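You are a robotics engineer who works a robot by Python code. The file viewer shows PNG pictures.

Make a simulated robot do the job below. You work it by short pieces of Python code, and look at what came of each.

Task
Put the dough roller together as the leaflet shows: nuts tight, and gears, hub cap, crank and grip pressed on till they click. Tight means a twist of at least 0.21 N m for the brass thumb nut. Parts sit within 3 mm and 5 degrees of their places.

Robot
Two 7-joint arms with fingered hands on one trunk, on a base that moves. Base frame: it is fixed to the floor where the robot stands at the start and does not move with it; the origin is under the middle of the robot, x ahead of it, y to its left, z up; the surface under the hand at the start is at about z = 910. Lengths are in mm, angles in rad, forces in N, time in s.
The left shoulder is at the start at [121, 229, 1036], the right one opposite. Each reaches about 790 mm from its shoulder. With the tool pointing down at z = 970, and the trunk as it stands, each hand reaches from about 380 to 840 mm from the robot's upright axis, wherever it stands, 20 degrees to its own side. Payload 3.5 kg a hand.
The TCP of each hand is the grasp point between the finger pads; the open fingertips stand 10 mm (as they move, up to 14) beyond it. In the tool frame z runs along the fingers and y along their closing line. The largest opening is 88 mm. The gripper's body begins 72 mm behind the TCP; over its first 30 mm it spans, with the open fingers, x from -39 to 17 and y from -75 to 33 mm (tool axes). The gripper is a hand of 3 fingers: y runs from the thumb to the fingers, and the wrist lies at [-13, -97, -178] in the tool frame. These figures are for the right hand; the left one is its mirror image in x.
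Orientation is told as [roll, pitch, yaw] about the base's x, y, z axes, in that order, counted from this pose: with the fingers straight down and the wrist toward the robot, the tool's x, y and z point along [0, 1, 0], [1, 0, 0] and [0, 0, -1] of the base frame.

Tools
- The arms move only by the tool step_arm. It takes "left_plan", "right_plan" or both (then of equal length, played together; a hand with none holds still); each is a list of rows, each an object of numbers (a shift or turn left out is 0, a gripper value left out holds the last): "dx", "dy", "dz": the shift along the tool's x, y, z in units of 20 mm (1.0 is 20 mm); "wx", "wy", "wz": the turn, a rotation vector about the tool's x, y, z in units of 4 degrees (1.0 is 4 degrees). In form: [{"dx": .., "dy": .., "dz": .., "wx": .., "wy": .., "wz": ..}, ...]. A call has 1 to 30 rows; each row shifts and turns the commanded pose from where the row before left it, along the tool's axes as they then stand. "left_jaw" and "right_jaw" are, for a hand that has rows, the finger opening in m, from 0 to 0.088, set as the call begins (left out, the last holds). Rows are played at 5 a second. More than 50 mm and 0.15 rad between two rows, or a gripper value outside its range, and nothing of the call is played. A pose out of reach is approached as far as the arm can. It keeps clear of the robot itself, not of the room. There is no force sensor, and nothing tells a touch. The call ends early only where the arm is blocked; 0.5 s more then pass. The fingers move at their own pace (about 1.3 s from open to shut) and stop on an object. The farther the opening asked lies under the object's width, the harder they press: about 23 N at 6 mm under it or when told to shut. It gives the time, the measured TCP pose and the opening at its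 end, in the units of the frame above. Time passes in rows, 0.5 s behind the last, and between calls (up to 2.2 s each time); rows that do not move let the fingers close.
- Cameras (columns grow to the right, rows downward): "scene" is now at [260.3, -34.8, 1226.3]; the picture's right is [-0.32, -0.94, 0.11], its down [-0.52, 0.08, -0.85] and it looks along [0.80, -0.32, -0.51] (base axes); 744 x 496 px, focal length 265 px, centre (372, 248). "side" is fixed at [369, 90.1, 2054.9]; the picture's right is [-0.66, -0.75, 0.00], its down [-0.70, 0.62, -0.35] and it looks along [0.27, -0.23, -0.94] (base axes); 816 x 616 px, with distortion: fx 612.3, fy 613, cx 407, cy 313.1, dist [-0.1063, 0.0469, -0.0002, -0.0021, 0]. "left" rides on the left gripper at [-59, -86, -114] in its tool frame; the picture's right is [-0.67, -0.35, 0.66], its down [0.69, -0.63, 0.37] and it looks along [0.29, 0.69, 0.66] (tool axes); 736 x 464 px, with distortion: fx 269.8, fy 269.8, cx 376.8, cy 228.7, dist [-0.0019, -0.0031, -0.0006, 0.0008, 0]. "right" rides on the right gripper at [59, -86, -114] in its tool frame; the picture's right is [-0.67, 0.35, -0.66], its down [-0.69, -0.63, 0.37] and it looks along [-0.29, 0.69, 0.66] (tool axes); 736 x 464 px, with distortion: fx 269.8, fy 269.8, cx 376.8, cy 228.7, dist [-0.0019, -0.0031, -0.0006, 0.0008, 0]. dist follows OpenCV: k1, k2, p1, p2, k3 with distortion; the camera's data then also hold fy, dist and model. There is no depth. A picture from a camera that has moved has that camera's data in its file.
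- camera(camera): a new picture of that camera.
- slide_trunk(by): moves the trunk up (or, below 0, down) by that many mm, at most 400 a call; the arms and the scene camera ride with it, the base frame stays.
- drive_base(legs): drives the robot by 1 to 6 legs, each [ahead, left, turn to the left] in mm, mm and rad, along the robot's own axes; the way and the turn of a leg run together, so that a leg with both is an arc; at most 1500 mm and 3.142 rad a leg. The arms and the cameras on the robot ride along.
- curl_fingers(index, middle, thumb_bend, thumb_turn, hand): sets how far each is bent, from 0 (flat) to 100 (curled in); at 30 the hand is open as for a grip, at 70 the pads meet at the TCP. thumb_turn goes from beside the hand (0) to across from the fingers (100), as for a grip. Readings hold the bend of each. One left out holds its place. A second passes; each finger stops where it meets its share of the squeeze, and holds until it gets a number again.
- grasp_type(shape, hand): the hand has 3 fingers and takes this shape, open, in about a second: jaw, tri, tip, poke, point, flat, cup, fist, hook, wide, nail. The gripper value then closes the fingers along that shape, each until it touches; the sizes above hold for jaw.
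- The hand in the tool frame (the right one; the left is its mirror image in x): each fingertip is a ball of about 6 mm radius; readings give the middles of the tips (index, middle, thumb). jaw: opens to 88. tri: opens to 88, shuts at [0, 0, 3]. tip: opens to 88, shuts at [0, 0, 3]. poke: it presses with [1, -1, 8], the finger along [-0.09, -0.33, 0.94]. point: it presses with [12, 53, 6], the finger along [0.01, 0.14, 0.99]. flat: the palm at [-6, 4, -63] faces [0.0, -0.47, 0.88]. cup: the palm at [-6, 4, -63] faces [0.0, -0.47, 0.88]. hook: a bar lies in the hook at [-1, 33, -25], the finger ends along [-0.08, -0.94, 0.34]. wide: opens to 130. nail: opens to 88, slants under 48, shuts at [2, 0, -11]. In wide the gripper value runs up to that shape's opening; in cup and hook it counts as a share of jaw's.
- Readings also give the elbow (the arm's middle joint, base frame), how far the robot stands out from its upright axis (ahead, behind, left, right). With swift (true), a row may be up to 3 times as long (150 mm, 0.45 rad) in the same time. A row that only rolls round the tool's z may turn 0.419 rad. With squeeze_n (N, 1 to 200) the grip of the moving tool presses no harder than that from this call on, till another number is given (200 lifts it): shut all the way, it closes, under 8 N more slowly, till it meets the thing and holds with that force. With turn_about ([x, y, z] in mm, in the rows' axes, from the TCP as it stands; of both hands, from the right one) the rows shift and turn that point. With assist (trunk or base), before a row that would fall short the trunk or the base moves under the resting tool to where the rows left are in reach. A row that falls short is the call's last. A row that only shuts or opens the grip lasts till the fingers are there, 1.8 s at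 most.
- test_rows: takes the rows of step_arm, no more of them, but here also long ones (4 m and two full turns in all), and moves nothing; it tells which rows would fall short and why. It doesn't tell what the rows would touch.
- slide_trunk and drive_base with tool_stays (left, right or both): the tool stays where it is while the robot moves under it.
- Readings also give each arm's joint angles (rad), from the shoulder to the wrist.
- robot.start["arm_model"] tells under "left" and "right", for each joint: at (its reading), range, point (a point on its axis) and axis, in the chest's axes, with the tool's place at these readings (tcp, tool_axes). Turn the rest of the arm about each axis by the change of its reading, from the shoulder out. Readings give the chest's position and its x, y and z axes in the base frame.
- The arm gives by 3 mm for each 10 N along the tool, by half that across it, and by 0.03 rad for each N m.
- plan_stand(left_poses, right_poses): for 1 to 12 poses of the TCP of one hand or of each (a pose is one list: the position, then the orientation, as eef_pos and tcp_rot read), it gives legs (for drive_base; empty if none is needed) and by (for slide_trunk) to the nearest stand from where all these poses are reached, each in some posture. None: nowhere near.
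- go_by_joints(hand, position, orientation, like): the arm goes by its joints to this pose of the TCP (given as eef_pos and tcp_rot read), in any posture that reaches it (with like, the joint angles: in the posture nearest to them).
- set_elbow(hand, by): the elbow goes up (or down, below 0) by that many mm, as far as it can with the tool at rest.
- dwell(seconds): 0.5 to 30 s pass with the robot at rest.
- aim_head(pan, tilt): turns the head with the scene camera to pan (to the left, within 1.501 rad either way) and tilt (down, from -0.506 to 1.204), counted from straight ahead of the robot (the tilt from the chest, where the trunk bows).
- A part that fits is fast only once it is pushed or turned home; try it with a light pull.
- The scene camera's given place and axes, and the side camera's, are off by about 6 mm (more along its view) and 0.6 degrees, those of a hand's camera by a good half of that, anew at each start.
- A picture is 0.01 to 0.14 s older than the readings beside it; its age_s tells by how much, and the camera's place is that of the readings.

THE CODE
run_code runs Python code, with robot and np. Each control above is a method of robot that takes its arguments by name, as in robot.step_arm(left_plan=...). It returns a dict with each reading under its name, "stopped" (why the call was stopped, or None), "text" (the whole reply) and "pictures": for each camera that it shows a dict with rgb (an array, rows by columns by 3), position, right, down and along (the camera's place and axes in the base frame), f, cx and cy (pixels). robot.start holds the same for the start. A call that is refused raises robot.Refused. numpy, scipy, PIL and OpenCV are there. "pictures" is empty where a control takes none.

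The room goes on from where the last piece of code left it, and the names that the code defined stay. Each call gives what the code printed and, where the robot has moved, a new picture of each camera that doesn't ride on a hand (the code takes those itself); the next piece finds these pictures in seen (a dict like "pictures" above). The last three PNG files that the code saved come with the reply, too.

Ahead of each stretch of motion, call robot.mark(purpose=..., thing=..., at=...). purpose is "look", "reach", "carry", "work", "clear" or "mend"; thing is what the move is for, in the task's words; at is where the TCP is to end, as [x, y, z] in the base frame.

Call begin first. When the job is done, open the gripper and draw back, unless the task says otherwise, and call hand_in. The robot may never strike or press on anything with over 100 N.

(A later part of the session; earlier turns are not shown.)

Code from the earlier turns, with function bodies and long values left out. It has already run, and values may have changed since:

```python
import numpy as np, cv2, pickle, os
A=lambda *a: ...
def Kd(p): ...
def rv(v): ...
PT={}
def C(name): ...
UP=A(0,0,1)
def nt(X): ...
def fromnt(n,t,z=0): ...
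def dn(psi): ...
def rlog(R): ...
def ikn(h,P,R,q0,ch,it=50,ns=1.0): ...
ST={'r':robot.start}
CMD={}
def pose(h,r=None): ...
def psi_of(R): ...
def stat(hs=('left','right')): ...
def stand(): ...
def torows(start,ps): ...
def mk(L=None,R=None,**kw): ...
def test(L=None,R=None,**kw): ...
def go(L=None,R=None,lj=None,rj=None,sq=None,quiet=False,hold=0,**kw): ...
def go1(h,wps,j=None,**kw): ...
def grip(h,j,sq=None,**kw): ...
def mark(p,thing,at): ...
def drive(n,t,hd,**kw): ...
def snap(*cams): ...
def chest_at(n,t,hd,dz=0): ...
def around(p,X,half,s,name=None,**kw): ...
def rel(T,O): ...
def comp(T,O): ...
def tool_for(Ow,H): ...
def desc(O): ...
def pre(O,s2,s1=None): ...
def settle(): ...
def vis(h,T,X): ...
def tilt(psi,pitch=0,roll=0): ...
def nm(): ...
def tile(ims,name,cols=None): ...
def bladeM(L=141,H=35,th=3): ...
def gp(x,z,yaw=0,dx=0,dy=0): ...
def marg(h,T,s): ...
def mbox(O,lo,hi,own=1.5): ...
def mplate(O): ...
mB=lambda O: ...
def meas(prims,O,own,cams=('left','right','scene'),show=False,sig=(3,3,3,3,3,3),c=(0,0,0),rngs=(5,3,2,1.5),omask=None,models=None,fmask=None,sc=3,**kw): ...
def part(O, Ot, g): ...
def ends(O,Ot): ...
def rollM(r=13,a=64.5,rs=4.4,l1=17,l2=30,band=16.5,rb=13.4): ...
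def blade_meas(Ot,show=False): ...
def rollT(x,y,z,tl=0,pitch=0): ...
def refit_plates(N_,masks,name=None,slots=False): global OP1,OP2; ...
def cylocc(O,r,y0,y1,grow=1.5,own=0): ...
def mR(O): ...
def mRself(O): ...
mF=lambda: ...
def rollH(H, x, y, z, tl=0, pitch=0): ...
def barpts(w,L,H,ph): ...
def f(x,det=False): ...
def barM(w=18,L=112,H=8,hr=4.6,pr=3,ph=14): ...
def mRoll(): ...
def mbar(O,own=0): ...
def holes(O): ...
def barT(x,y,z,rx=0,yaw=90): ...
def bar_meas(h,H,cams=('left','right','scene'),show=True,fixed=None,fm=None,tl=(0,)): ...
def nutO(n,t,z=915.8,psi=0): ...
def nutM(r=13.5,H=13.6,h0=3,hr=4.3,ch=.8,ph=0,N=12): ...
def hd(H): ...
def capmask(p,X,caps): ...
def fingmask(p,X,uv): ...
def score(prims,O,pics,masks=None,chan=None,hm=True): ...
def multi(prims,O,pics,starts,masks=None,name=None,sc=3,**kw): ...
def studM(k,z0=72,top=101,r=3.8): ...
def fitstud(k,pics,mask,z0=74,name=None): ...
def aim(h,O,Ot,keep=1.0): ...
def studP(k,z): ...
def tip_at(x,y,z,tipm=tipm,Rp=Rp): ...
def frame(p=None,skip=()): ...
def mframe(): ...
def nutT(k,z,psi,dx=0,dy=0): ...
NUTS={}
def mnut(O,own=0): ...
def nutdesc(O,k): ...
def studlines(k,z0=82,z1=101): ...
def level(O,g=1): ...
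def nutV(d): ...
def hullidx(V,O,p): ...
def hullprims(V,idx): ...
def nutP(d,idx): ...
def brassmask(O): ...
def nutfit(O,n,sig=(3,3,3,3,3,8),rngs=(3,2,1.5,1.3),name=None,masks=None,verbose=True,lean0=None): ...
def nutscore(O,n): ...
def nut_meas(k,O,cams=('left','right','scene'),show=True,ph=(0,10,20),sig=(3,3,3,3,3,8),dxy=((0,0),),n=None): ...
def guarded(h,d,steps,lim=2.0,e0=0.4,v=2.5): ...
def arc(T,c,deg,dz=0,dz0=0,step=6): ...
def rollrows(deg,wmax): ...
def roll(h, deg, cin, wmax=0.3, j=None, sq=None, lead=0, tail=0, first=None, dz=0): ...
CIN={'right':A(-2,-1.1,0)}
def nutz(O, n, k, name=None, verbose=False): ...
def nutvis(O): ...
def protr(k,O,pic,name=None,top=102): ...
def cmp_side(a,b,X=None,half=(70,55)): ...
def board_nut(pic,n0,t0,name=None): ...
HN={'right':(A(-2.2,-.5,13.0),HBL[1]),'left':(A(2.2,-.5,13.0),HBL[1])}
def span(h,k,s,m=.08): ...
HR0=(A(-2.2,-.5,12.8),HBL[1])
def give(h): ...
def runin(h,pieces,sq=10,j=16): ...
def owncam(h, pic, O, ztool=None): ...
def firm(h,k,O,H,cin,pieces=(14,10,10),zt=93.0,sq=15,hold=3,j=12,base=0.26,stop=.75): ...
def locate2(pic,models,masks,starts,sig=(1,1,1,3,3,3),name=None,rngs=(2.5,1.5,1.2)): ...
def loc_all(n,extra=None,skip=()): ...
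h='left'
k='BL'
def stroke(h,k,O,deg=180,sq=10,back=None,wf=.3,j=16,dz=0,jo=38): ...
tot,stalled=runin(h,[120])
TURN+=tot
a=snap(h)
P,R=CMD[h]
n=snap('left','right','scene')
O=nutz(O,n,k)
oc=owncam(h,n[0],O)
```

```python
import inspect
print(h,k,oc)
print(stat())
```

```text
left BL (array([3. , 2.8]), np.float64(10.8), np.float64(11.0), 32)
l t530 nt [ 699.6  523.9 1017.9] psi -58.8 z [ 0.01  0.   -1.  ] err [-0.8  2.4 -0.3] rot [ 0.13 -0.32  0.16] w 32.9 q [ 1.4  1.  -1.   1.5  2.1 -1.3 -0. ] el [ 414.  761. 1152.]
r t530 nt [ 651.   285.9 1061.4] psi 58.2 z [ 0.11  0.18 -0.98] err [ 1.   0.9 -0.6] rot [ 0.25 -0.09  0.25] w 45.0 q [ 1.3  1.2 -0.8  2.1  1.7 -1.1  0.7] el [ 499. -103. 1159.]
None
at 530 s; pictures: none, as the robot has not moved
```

```python
mark('work','brass thumb nut',pose('left')[0])
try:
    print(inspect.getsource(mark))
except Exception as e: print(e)
firm(h,k,O,oc[0],(1.7,-1),pieces=(18,10,10),zt=92.5,sq=18,base=.1,stop=.62)
```

```text
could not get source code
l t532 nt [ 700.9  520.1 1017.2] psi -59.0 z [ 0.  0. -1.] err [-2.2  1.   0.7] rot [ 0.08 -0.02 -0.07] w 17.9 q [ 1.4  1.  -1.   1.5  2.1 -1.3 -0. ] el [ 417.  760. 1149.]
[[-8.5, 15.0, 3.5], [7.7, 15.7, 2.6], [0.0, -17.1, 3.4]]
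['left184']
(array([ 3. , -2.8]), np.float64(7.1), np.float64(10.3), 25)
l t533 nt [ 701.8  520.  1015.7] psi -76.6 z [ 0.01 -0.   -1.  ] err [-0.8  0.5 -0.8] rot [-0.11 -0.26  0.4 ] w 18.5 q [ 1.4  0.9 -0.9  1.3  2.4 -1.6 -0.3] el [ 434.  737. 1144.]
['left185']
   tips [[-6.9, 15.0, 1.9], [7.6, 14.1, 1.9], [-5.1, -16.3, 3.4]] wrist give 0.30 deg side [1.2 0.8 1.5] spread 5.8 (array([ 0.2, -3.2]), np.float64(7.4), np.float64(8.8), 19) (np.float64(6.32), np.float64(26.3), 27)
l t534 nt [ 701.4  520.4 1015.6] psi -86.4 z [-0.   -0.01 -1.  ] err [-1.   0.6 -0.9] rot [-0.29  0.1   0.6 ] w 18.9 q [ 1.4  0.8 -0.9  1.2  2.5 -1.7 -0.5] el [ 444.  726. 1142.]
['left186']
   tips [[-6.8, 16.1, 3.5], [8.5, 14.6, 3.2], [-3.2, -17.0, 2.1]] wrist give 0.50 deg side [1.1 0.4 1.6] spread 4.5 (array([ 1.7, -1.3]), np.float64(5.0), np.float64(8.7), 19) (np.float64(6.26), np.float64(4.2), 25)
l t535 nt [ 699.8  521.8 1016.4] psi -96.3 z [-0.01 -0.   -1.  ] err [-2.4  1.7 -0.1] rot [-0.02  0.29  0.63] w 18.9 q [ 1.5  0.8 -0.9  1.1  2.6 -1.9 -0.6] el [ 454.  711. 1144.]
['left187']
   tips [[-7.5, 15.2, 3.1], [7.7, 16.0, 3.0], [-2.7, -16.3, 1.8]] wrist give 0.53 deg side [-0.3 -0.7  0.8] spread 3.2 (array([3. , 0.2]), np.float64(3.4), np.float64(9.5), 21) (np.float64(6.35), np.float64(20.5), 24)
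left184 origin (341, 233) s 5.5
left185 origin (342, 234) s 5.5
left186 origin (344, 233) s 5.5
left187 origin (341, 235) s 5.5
at 535 s; pictures: scene, side, v135.png
```

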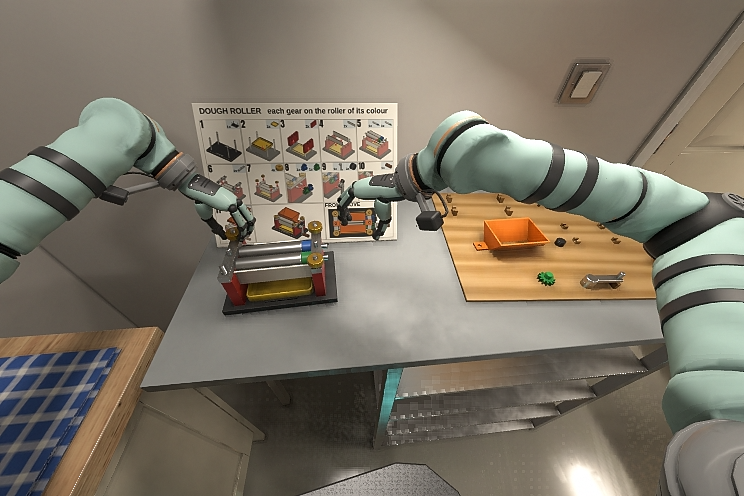

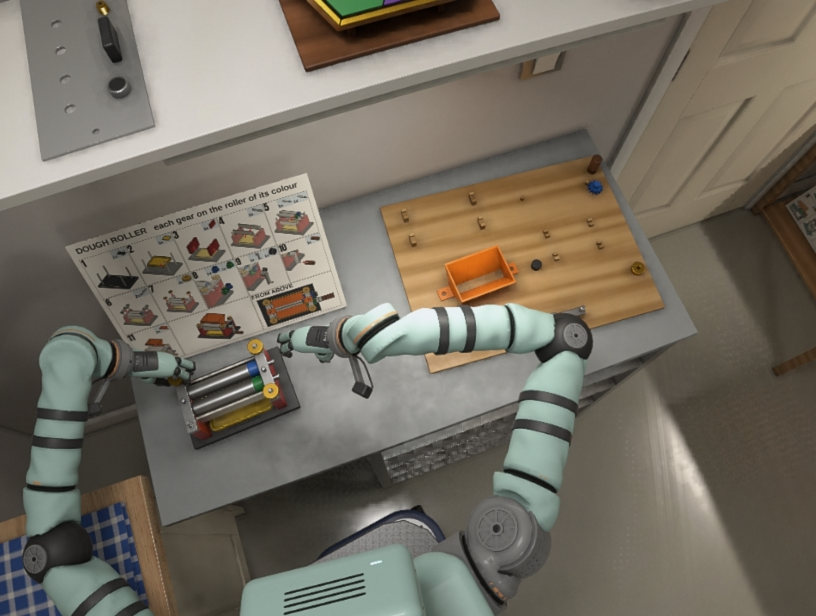

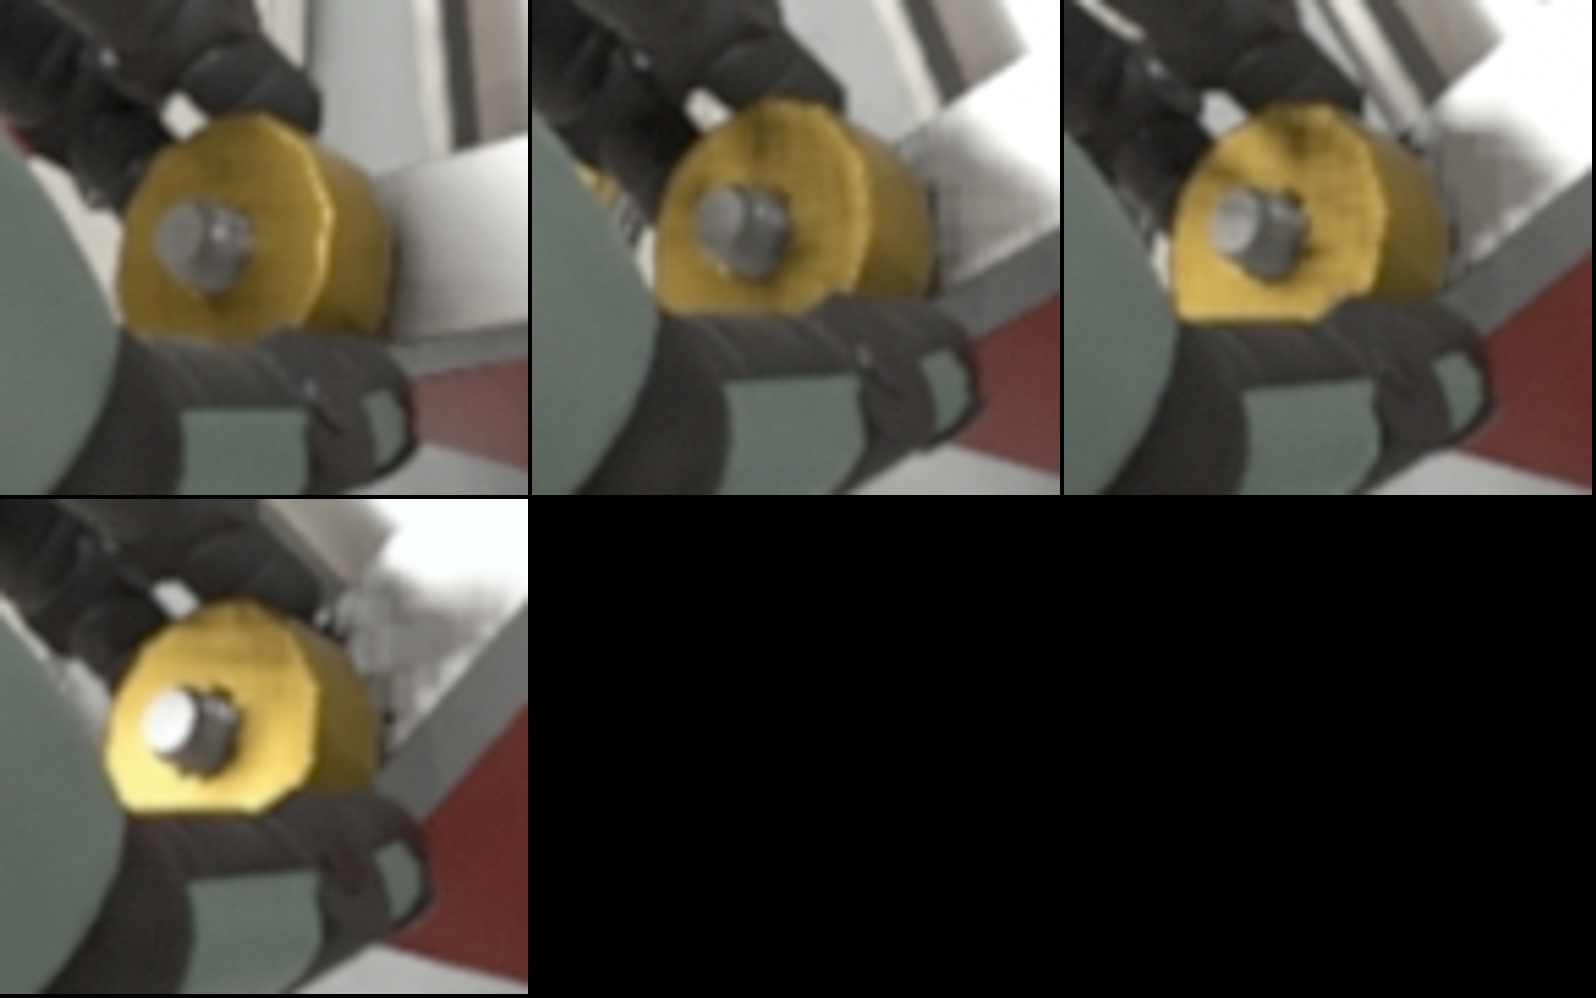

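```python
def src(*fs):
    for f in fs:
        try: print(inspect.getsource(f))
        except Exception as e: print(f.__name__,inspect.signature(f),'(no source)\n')
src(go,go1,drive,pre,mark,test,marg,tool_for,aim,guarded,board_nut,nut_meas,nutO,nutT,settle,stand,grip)
print(HN,HR0)
```

```text
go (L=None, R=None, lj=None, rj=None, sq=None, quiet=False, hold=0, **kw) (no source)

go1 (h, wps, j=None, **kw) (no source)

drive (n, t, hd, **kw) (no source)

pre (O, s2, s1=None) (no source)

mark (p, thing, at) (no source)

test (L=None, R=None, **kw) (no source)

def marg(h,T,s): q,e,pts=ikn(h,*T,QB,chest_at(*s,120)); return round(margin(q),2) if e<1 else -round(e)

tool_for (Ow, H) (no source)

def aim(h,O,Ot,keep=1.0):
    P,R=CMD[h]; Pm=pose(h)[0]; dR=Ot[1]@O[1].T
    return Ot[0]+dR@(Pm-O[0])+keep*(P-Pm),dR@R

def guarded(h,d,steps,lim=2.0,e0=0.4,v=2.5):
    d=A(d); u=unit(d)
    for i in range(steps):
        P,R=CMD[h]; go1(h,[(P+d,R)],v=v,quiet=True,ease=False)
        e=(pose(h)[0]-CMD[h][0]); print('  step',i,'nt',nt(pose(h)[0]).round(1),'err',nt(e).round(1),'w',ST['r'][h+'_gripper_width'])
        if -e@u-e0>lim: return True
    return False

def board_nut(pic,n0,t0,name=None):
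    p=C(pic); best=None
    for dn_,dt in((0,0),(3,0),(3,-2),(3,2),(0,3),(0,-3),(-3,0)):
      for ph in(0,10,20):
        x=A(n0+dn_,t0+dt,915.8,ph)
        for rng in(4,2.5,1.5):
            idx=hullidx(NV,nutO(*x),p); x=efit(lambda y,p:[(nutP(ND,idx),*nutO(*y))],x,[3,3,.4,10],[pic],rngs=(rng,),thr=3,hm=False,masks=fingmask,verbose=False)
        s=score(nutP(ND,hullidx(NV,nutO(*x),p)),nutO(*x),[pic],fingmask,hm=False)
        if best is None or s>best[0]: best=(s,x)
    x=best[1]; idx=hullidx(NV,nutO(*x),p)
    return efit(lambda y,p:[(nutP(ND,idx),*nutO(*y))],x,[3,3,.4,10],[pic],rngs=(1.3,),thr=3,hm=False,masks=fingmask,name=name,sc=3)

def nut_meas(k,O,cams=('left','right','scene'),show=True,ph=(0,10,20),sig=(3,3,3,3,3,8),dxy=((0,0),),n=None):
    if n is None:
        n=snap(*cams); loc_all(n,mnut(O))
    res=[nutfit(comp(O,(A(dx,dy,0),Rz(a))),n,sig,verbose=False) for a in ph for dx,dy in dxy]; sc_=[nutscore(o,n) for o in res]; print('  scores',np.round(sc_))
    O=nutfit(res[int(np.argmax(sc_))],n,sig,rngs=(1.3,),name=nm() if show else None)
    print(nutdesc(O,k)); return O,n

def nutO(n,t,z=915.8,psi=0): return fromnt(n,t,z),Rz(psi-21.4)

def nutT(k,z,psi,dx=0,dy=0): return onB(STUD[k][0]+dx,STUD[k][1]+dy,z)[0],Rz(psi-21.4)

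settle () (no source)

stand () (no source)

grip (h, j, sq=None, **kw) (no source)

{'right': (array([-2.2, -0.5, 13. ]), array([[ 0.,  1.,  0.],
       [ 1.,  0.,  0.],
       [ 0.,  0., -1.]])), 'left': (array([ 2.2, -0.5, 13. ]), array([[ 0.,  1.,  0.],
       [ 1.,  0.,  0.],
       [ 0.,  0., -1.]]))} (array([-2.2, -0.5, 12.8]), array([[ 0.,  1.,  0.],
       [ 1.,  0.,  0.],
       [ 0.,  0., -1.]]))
at 535 s; pictures: none, as the robot has not moved
```

```python
NUTS['BL']=O
print(stand(), PT['n4'], nt(PT['n4']) if len(PT['n4'])==3 else '')
for s in [(165,150,0),(165,100,0),(170,100,-10),(170,50,-10),(175,0,-10),(180,-60,-14),(180,-120,-14)]:
    print(s,[ (psi,marg('right',tool_for(nutO(639.5,-396,915.8,psi),HN['right']),s)) for psi in (-45,-15,15,30,45,60)])
print([ (s,span('right','FL',s)) for s in [(155,314,8),(170,310,8),(170,350,8),(170,400,8),(170,350,20),(170,300,20)]])
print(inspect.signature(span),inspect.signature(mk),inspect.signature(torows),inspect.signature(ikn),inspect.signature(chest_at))
print(desc if False else '', nt(CMD['left'][0]),nt(CMD['right'][0]))
```

```text
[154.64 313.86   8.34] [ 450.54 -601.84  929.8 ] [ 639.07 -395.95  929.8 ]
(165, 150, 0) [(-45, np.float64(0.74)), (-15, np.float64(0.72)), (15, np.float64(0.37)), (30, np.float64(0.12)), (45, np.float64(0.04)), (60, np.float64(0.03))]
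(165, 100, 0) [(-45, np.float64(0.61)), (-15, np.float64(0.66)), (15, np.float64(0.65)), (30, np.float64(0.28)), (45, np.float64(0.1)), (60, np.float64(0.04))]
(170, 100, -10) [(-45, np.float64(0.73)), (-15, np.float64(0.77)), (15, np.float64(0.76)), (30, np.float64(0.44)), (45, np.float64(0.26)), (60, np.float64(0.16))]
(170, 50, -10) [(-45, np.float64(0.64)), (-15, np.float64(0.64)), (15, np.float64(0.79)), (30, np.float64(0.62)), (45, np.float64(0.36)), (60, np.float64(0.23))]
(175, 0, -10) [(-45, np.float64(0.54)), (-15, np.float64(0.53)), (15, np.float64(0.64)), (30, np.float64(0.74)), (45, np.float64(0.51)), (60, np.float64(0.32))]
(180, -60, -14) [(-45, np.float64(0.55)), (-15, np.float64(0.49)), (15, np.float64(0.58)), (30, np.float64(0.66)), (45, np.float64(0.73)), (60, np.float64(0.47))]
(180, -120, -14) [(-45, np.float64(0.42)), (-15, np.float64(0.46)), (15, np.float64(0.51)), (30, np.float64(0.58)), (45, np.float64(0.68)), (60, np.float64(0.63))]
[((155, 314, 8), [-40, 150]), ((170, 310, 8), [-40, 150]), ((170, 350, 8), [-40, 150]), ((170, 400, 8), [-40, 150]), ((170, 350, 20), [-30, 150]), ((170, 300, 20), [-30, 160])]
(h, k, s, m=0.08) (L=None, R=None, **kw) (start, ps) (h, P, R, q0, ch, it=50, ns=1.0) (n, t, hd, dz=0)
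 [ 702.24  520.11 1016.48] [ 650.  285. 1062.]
at 535 s; pictures: none, as the robot has not moved
```

```python
for s in [(160,170,8),(160,150,8),(160,120,8),(160,140,4)]:
    print(s,[ (psi,marg('right',tool_for(nutO(639.5,-396,915.8,psi),HN['right']),s)) for psi in (-60,-45,-30,-15,0,15)])
s0=tuple(stand())
for P,ps,pi in[((740,620,1075),-100,0),((730,615,1070),-95,10),((720,610,1070),-90,10),((720,610,1070),-80,10)]:
    print(P,ps,marg('left',(fromnt(*P),tilt(ps,pi)),s0))
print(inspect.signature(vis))
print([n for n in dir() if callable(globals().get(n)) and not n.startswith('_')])
```

```text
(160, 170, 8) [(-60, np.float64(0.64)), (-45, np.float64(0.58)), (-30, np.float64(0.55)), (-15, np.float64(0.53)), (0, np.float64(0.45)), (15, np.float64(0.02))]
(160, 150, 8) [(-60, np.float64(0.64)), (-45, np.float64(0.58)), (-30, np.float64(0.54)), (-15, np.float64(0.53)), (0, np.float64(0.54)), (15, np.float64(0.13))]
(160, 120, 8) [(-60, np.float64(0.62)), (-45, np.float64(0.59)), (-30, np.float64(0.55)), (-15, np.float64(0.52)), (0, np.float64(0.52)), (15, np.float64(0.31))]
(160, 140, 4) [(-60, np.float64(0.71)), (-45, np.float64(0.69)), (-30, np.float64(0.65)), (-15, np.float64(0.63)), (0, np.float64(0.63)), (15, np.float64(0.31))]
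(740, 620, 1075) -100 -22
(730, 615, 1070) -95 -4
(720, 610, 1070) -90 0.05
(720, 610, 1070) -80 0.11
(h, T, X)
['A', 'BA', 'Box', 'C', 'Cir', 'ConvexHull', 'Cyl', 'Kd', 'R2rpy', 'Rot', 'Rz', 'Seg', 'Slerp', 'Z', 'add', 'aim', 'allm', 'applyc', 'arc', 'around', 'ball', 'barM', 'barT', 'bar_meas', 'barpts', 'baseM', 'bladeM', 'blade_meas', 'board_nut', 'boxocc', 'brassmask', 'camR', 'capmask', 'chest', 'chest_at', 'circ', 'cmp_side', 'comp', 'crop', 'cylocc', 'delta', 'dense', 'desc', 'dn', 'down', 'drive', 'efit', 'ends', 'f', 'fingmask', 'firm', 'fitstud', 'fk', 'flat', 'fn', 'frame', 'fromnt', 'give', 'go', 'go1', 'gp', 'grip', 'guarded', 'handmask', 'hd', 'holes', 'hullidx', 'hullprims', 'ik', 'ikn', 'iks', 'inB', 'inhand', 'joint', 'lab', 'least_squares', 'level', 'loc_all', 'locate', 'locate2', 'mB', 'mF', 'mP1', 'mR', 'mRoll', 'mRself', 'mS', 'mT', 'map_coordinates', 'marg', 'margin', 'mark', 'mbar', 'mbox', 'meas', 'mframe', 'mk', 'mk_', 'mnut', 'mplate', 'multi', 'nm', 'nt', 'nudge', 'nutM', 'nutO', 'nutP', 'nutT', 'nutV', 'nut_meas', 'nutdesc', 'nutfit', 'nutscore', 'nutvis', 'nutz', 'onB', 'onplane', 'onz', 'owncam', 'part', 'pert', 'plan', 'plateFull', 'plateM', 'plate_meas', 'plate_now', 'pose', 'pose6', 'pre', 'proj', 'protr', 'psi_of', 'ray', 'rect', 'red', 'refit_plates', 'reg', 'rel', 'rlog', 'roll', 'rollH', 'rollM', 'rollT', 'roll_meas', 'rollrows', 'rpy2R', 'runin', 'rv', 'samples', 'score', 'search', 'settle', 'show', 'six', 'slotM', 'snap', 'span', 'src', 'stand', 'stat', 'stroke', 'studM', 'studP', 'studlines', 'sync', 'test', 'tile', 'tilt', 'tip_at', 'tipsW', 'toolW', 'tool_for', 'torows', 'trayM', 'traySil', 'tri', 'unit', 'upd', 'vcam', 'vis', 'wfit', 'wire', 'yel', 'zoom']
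at 535 s; pictures: none, as the robot has not moved
```

```python
Xfl=studP('FL',95)
for P in[(680,600,1058),(700,600,1062),(700,640,1062),(670,650,1062),(690,620,1062)]:
    print(P,[(ps,marg('left',(fromnt(*P),tilt(ps,15)),s0),np.round(vis('left',(fromnt(*P),tilt(ps,15)),Xfl)[0])) for ps in(-50,-65,-80)])
print(vis('left',(fromnt(680,600,1058),tilt(-48,15)),Xfl))
```

```text
Traceback (most recent call last):
  File "code186", line 3, in <module>
    print(P,[(ps,marg('left',(fromnt(*P),tilt(ps,15)),s0),np.round(vis('left',(fromnt(*P),tilt(ps,15)),Xfl)[0])) for ps in(-50,-65,-80)])
                                                                   ~~~^^^^^^^^^^^^^^^^^^^^^^^^^^^^^^^^^^^^^
numpy.exceptions.AxisError: axis 1 is out of bounds for array of dimension 1
at 535 s; pictures: none, as the robot has not moved
```

```python
for P in[(680,600,1058),(700,600,1062),(700,640,1062),(670,650,1062),(690,620,1062)]:
    print(P,[(ps,float(marg('left',(fromnt(*P),tilt(ps,15)),s0)),vis('left',(fromnt(*P),tilt(ps,15)),np.array([Xfl]))) for ps in(-50,-65,-80)])
```

```text
left cam [ 567.  647. 1143.] px [[555.0, 167.0]] d [184.]
left cam [ 583.  674. 1143.] px [[514.0, 164.0]] d [201.]
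left cam [ 606.  697. 1143.] px [[479.0, 169.0]] d [217.]
(680, 600, 1058) [(-50, 0.41, None), (-65, 0.19, None), (-80, 0.08, None)]
left cam [ 587.  647. 1147.] px [[602.0, 158.0]] d [183.]
left cam [ 603.  674. 1147.] px [[550.0, 150.0]] d [202.]
left cam [ 626.  697. 1147.] px [[506.0, 154.0]] d [220.]
(700, 600, 1062) [(-50, 0.4, None), (-65, 0.19, None), (-80, 0.08, None)]
left cam [ 587.  687. 1147.] px [[596.0, 109.0]] d [213.]
left cam [ 603.  714. 1147.] px [[534.0, 118.0]] d [234.]
left cam [ 626.  737. 1147.] px [[485.0, 134.0]] d [253.]
(700, 640, 1062) [(-50, 0.3, None), (-65, 0.14, None), (-80, 0.05, None)]
left cam [ 557.  697. 1147.] px [[540.0, 122.0]] d [226.]
left cam [ 573.  724. 1147.] px [[492.0, 136.0]] d [246.]
left cam [ 596.  747. 1147.] px [[453.0, 154.0]] d [262.]
(670, 650, 1062) [(-50, 0.28, None), (-65, 0.11, None), (-80, 0.02, None)]
left cam [ 577.  667. 1147.] px [[577.0, 140.0]] d [199.]
left cam [ 593.  694. 1147.] px [[526.0, 142.0]] d [218.]
left cam [ 616.  717. 1147.] px [[484.0, 152.0]] d [236.]
(690, 620, 1062) [(-50, 0.35, None), (-65, 0.16, None), (-80, 0.06, None)]
at 535 s; pictures: none, as the robot has not moved
```

```python
VL=(fromnt(700,670,1068),tilt(-60,15)); print(marg('left',VL,s0))
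mark('clear','brass thumb nut',VL[0])
P,R=CMD['left']
go(L=[(P,R)],lj=40,hold=2,quiet=True)
s2=(158,150,8.3)
Th=tool_for(nutO(640,-396,915.8,-15),HN['right']); hov=(Th[0]+UP*38,Th[1])
hi=pre((hov[0]+UP*62,hov[1]),s2); print(nt(hi[0]),psi_of(hi[1]))
Lw=[(P+UP*46,R),VL]; Pr,Rr=CMD['right']
Rw=[(Pr+(hi[0]-Pr)*.3+UP*8,Rr@rv(rlog(Rr.T@hi[1])*.3)),hi]
print(test(L=Lw,R=Rw))
```

```text
0.14
[ 638.23 -229.76 1028.8 ] -14.963437728982775
test 20 rows: every row is in reach
left fingertips at the last pose, as now bent (base frame): [[893.0, 342.0, 1070.0], [906.0, 344.0, 1071.0], [892.0, 394.0, 1058.0]]
right fingertips at the last pose, as now bent (base frame): [[539.0, -458.0, 1025.0], [531.0, -470.0, 1025.0], [490.0, -430.0, 1025.0]]
every row is in reach
left fingertips at the last pose, as now bent (base frame): [[893.0, 342.0, 1070.0], [906.0, 344.0, 1071.0], [892.0, 394.0, 1058.0]]
right fingertips at the last pose, as now bent (base frame): [[539.0, -458.0, 1025.0], [531.0, -470.0, 1025.0], [490.0, -430.0, 1025.0]]
at 537 s; pictures: scene, side
```

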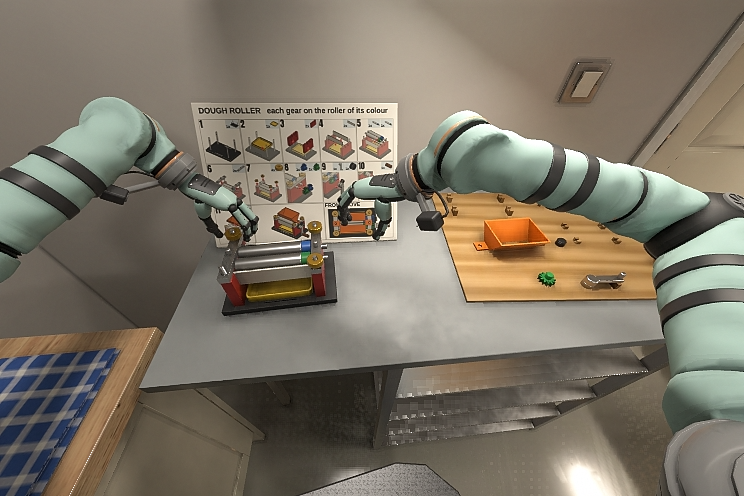

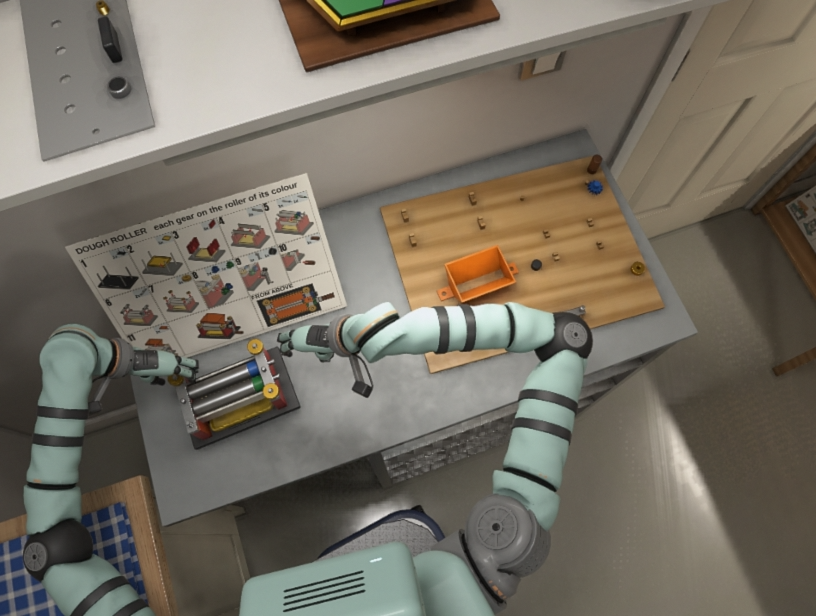

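```python
go(L=Lw,R=Rw,rj=44)
mark('reach','brass thumb nut',hov[0])
drive(*s2); settle()
go1('right',[hov])
n=snap('right'); print(n)
xb=board_nut(n[0],640,-396,name=nm()); print(xb)
```

```text
l t541 nt [ 697.7  670.4 1068.5] psi -60.1 z [ 0.13 -0.22 -0.97] err [-2.3  0.4  0.5] rot [ 0.34  0.19 -0.13] w 39.6 q [ 1.2  1.2 -0.7  1.3  2.6 -1.5 -0.5] el [ 358.  807. 1148.]
r t541 nt [ 640.3 -229.  1028.5] psi -14.5 z [-0.01  0.01 -1.  ] err [ 2.1  0.8 -0.3] rot [0.3  0.46 0.5 ] w 45.0 q [ 0.8  2.2 -1.1  1.8  2.1 -0.7  0.5] el [ 270. -177. 1299.]
stand [157.32 152.73   8.22]
r t546 nt [ 641.  -396.   967.9] psi -15.3 z [ 0.  0. -1.] err [-0.1 -2.   1.1] rot [ 0.18 -0.23 -0.27] w 45.0 q [ 0.7  2.1 -1.1  1.8  1.9 -0.5  0.6] el [ 288. -346. 1283.]
['right188']
['right188']
fit [ 639.74 -397.56  916.26   13.23] sd [0.16 0.18 0.34 1.7 ]  right188 59/59 0.16
[ 639.74 -397.56  916.26   13.23]
at 546 s; pictures: scene, side, v136.png
```

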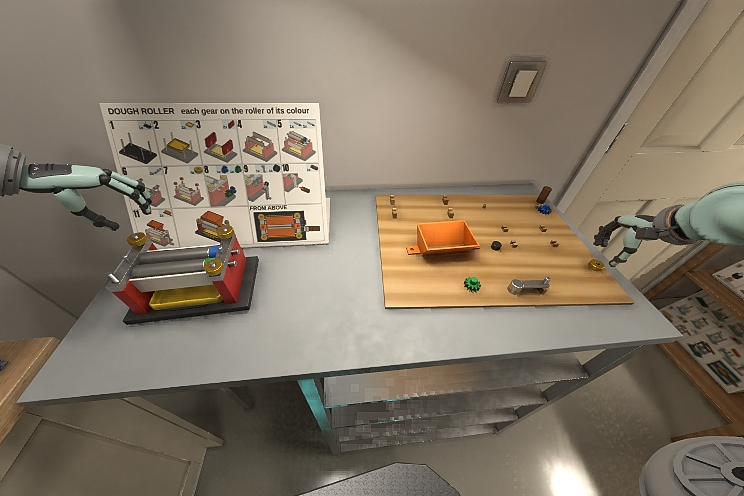

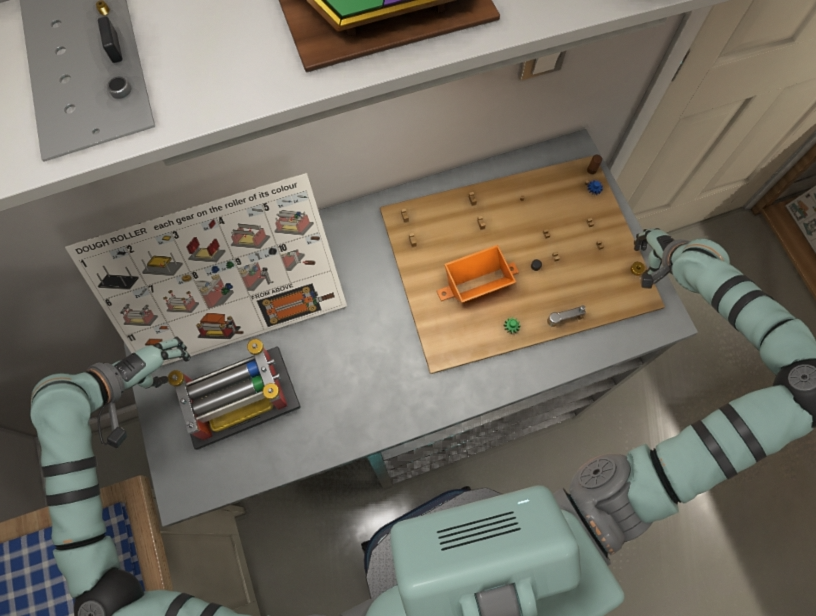

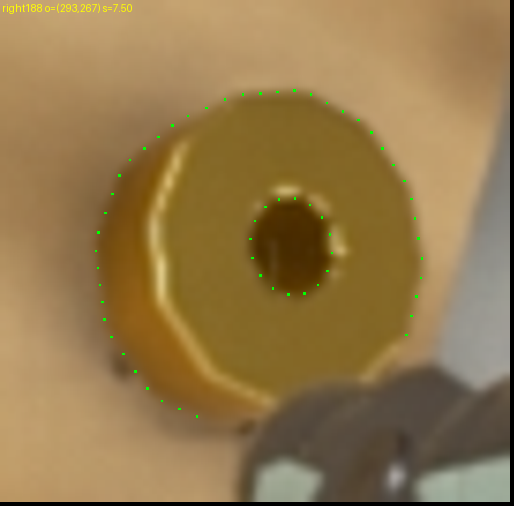

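```python
SP=snap('scene','side'); 
h='right'; k='FL'
HT=(A(-0.6,-.5,13.0),HN['right'][1])
On=nutO(xb[0],xb[1],915.9,-1.8); Tg=tool_for(On,HT)
e=pose(h)[0]-CMD[h][0]; Tg=(Tg[0]-e*A(.6,.6,.5),Tg[1])
mark('reach','brass thumb nut',Tg[0])
go1(h,[(Tg[0]+UP*14,Tg[1]),Tg],v=10)
go1(h,[CMD[h]],16,sq=8,hold=3)
print(ST['r'][h+'_fingertips'])
mark('carry','brass thumb nut',studP('FL',120))
go1(h,[(Tg[0]+UP*30,Tg[1])],v=12)
n=snap('right'); Oh=comp(pose(h),HT)
print(owncam(h,n[0],Oh,ztool=13))
tile([around(C(n[0]),Oh[0]+UP*6,(70,60),5,grid=0,gam=.7)],nm(),1)
```

```text
['scene189', 'side189']
r t548 nt [ 640.1 -396.8  928.9] psi -2.0 z [ 0.  0. -1.] err [-0.2 -1.   0.6] rot [ 0.11 -0.18 -0.18] w 45.0 q [ 0.8  2.1 -1.3  1.7  2.3 -0.4 -0.1] el [ 300. -353. 1258.]
r t549 nt [ 640.3 -396.8  928.8] psi -2.1 z [ 0.  0. -1.] err [ 0.  -1.   0.5] rot [ 0.06 -0.06 -0.29] w 21.4 q [ 0.8  2.1 -1.3  1.7  2.3 -0.4 -0.1] el [ 300. -353. 1258.]
[[6.4, 15.4, 2.5], [-7.1, 14.5, 2.7], [0.2, -18.1, 2.0]]
r t550 nt [ 640.3 -396.4  958.5] psi -2.1 z [ 0.  0. -1.] err [-0.  -0.6  0.2] rot [ 0.06 -0.06 -0.29] w 21.4 q [ 0.9  2.1 -1.3  1.7  2.3 -0.5 -0.1] el [ 290. -349. 1271.]
['right190']
(array([-1.5, -0.2]), np.float64(15.3), 13, 29)
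right190 origin (289, 226) s 5
at 550 s; pictures: scene, side, v137.png
```

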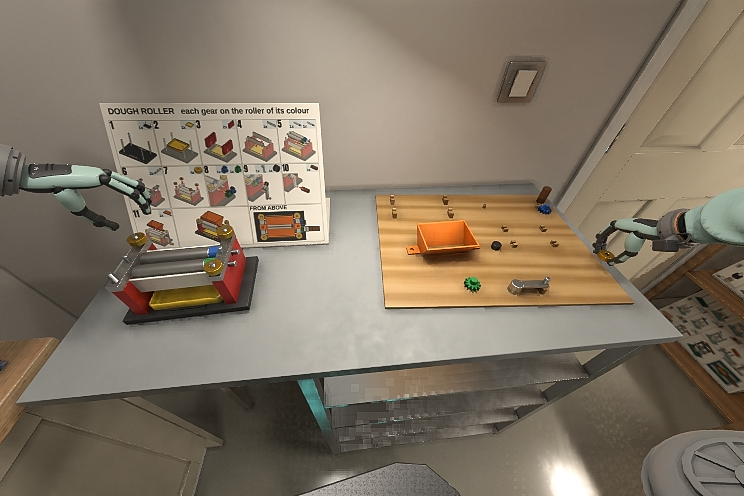

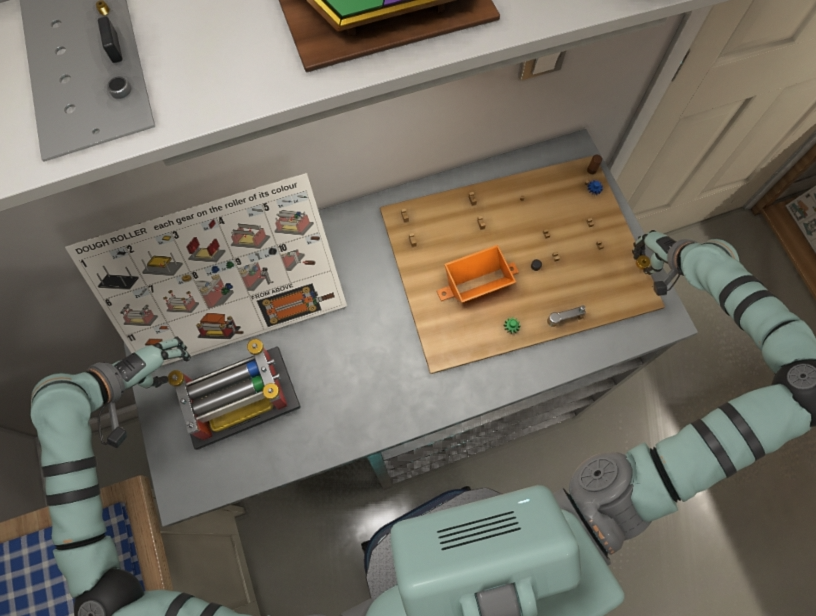

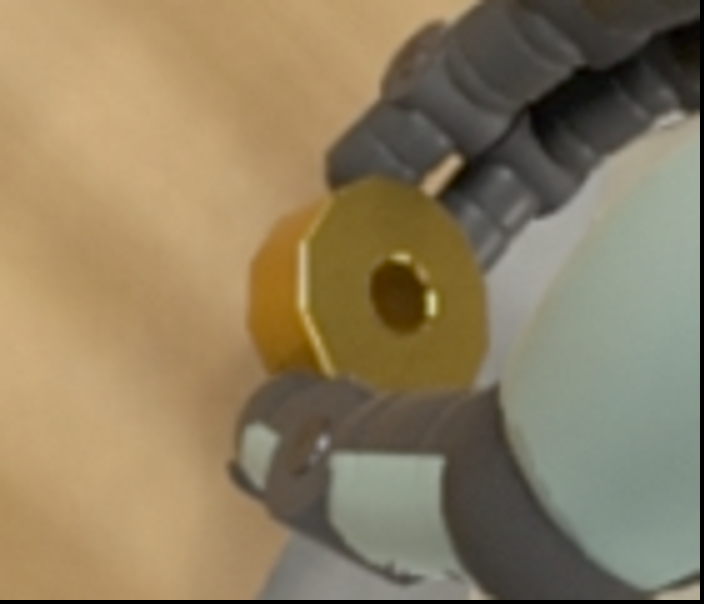

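```python
HT=(A(-1.3,-.4,13.0),HN['right'][1])
s0=(160,320,8.3)
Tf=tool_for(nutT(k,108,145),HT); Th=(Tf[0]+UP*18,Tf[1]); hi=pre(Th,s0); print(nt(hi[0]),span(h,k,s0))
W=[(fromnt(640,-370,1020),dn(3)),(fromnt(630,50,1062),dn(70)),hi]
t_=test(R=W); print(t_[:200])
if t_.startswith('every'):
    go(R=W); drive(*s0); settle()
    go1(h,[Tf],v=8)
    O=comp(pose(h),HT); O,n=nut_meas(k,O)
```

```text
[ 609.25  350.39 1062.69] [-40, 150]
test 30 rows: every row is in reach
right fingertips at the last pose, as now bent (base frame): [[681.0, 112.0, 1060.0], [693.0, 120.0, 1060.0], [705.0, 88.0, 1061.0]]
every row is in reach
right fingertips at the last pose, as now bent (base frame): [[681.0, 112.0, 1060.0], [693.0, 120.0, 1060.0], [705.0, 88.0, 1061.0]]
r t557 nt [ 610.   350.3 1062.9] psi 144.6 z [ 0.  0. -1.] err [ 0.8 -0.1  0.2] rot [ 0.15 -0.18 -0.34] w 19.7 q [ 1.8  0.1 -0.9  0.7  2.7 -2.1 -0.6] el [ 531.   69. 1183.]
stand [157.93 319.45   8.22]
r t562 nt [ 610.6  518.1 1042.8] psi 144.7 z [-0. -0. -1.] err [-1.2  0.  -1.9] rot [-0.05  0.03 -0.3 ] w 18.6 q [ 1.8  0.1 -0.9  0.7  2.6 -2.1 -0.6] el [ 539.  234. 1169.]
['left191', 'right191', 'scene191']
  per [[-0.0, 0.7, 0.1, 2.9, 2.4, -2.7], [-1.0, 1.2, -0.4, -0.0, 2.4, 1.7], [-0.6, 0.1, 0.8, 1.9, 1.3, -0.2]]
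  scores [115. 116. 114.]
fit [ 0.03  0.01 -0.02  0.46 -0.27  1.78] sd [0.07 0.07 0.06 0.52 0.69 1.31]  left191 52/59 0.38 right191 56/61 0.24 scene191 36/38 0.29
nut off [-0.77  2.14] z 107.7 lean x,y [1.4 1.6] phase 10.4
at 562 s; pictures: scene, side, v138.png
```

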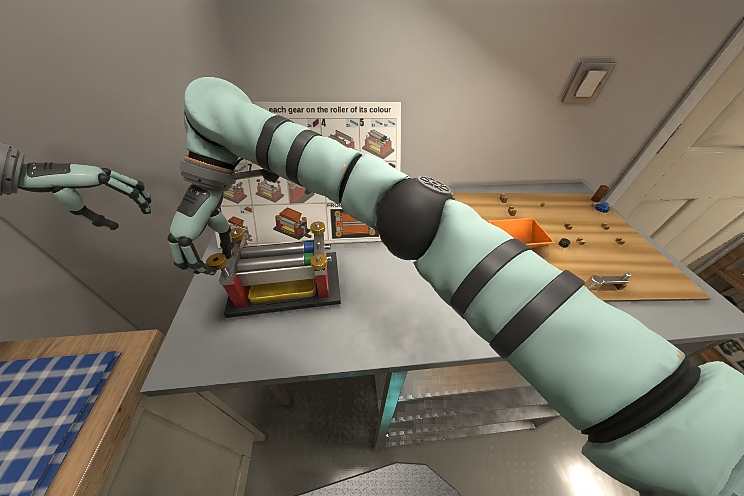

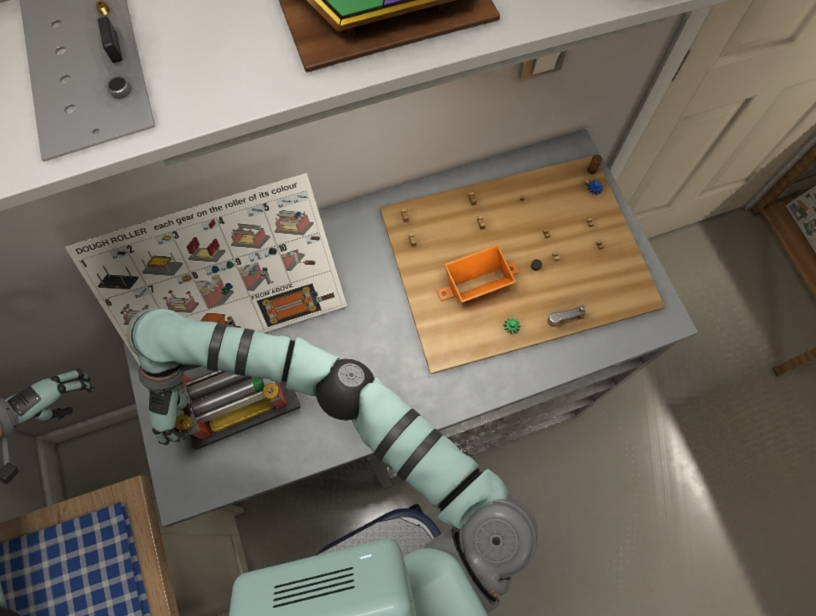

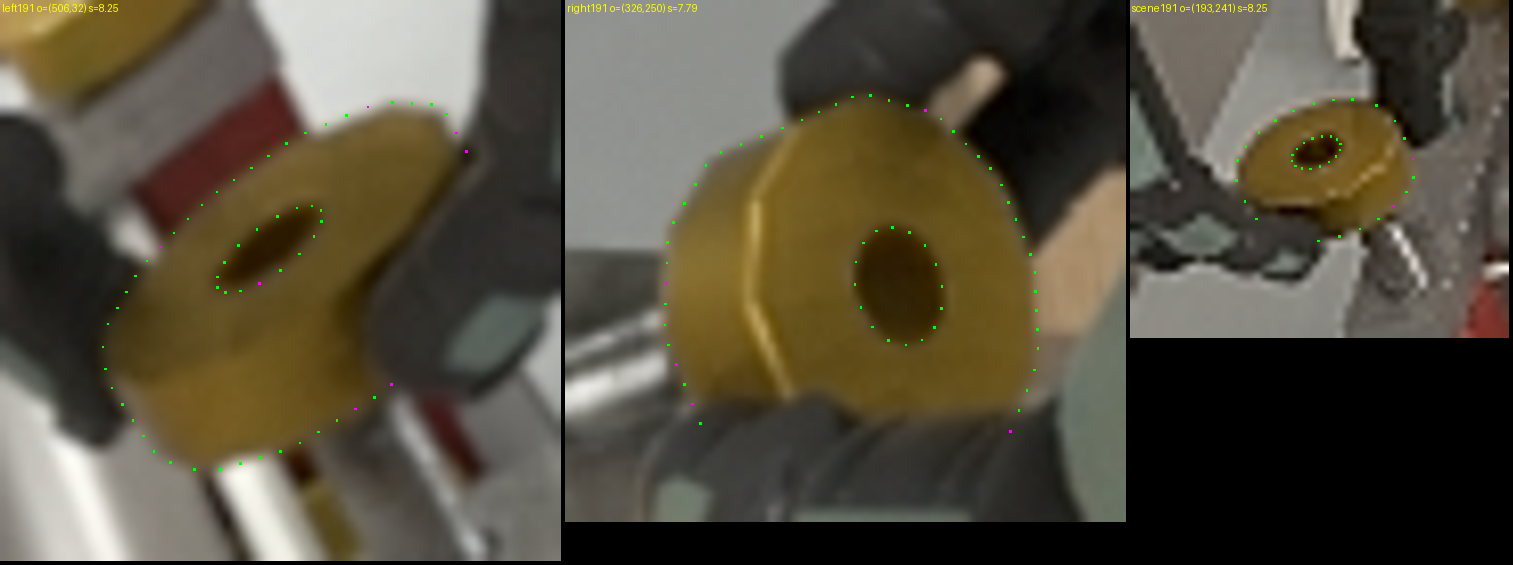

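```python
T=aim(h,O,(studP(k,103.3),level(O,.5)),.7)
H_=rel(pose(h),O); print(H_[0].round(1))
go1(h,[T],v=3)
O=comp(pose(h),H_); O,n=nut_meas(k,O,ph=(0,))
```

```text
[-3.2  0.6 11.4]
r t562 nt [ 612.9  517.  1038.1] psi 145.1 z [ 0.01  0.01 -1.  ] err [ 0.8  1.2 -1.6] rot [-0.27  0.16  0.1 ] w 18.8 q [ 1.7  0.1 -0.9  0.8  2.6 -2.  -0.6] el [ 539.  229. 1163.]
['left192', 'right192', 'scene192']
  per [[-1.0, 0.3, -0.6, 0.9, 0.0, -0.2], [-0.1, 1.5, -0.4, 1.4, 1.6, -1.5], [-0.5, 0.0, 0.7, 2.0, 1.2, -0.3]]
  scores [116.]
fit [ 0.    0.01 -0.01  0.03  0.15 -0.21] sd [0.07 0.07 0.06 0.51 0.67 1.4 ]  left192 50/59 0.32 right192 57/63 0.32 scene192 38/38 0.33
nut off [-0.31  0.78] z 103.4 lean x,y [-0.9  1.1] phase 11.2
at 563 s; pictures: scene, side, v139.png
```

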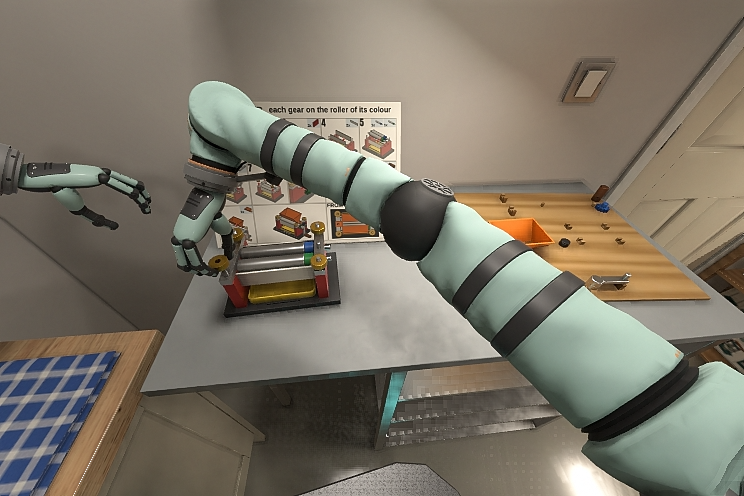

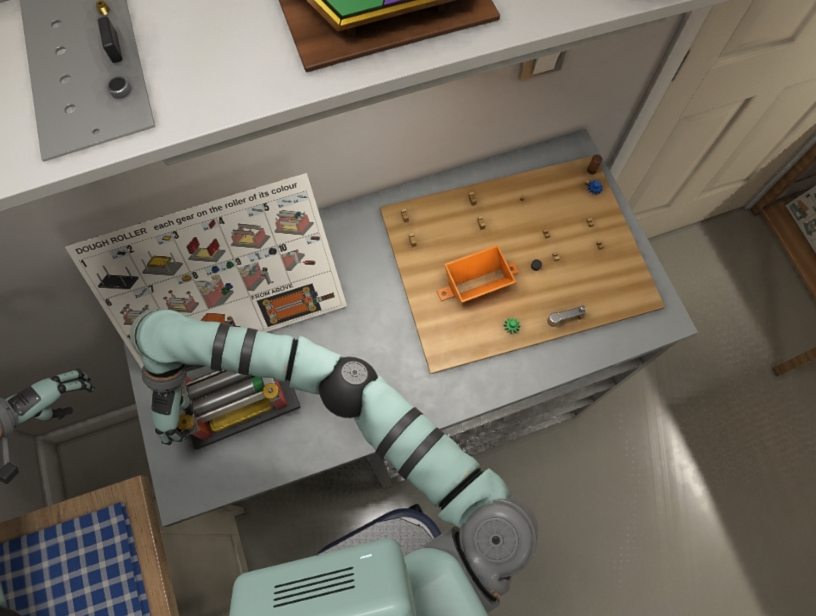

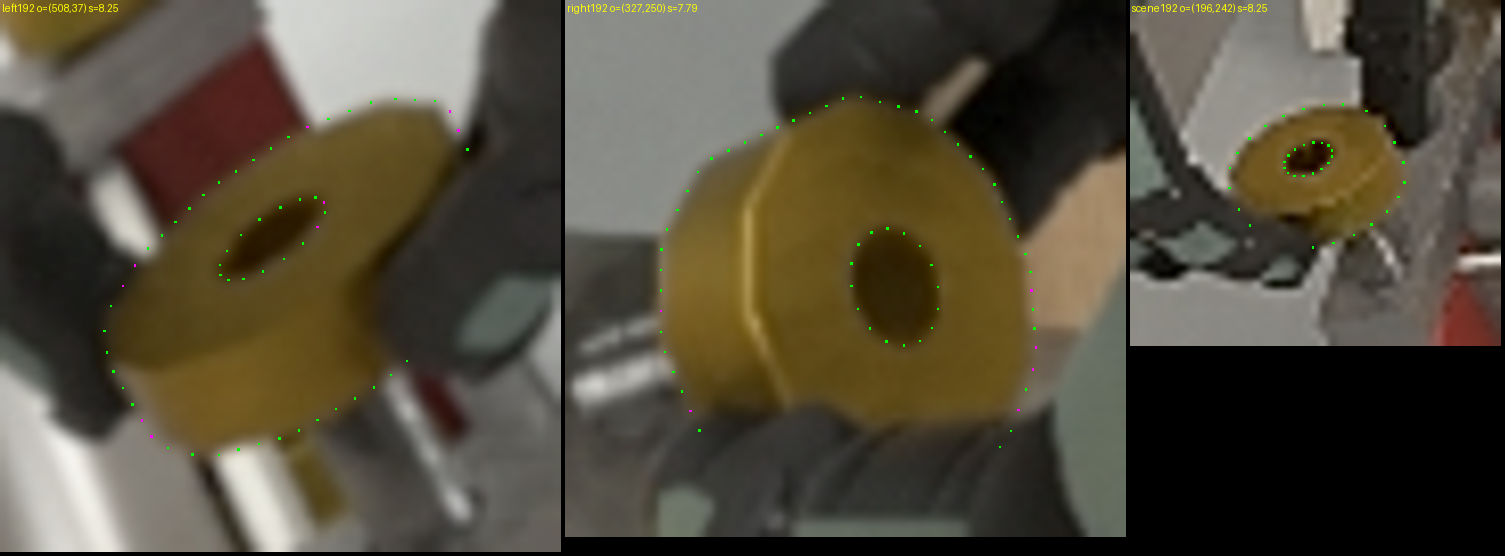

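```python
H_=rel(pose(h),O); print(H_[0].round(1))
d=studP(k,103.0)-O[0]; d[2]=-0.4
P,R=CMD[h]; go1(h,[(P+d,R)],v=3,quiet=True)
print(guarded(h,-UP*6,1,lim=1.5,e0=1.6))
O=comp(pose(h),H_); O,n=nut_meas(k,O,ph=(0,))
```

```text
[-1.8  1.9 11.1]
  step 0 nt [ 612.7  516.2 1031. ] err [ 0.2  1.2 -2.3] w 17.7
False
['left193', 'right193', 'scene193']
  per [[-0.6, 1.7, 1.2, 3.6, -0.1, -2.2], [-0.2, 1.2, -0.2, 2.2, 1.2, 1.7], [-0.5, 0.0, 0.6, 1.5, 1.4, 0.2]]
  scores [113.]
fit [-0.    0.01  0.02 -0.05  0.01 -3.75] sd [0.07 0.07 0.07 0.54 0.69 1.41]  left193 48/58 0.35 right193 50/64 0.26 scene193 38/38 0.23
nut off [-0.21 -0.48] z 95.6 lean x,y [ 1.  -0.4] phase 7.3
at 564 s; pictures: scene, side, v140.png
```

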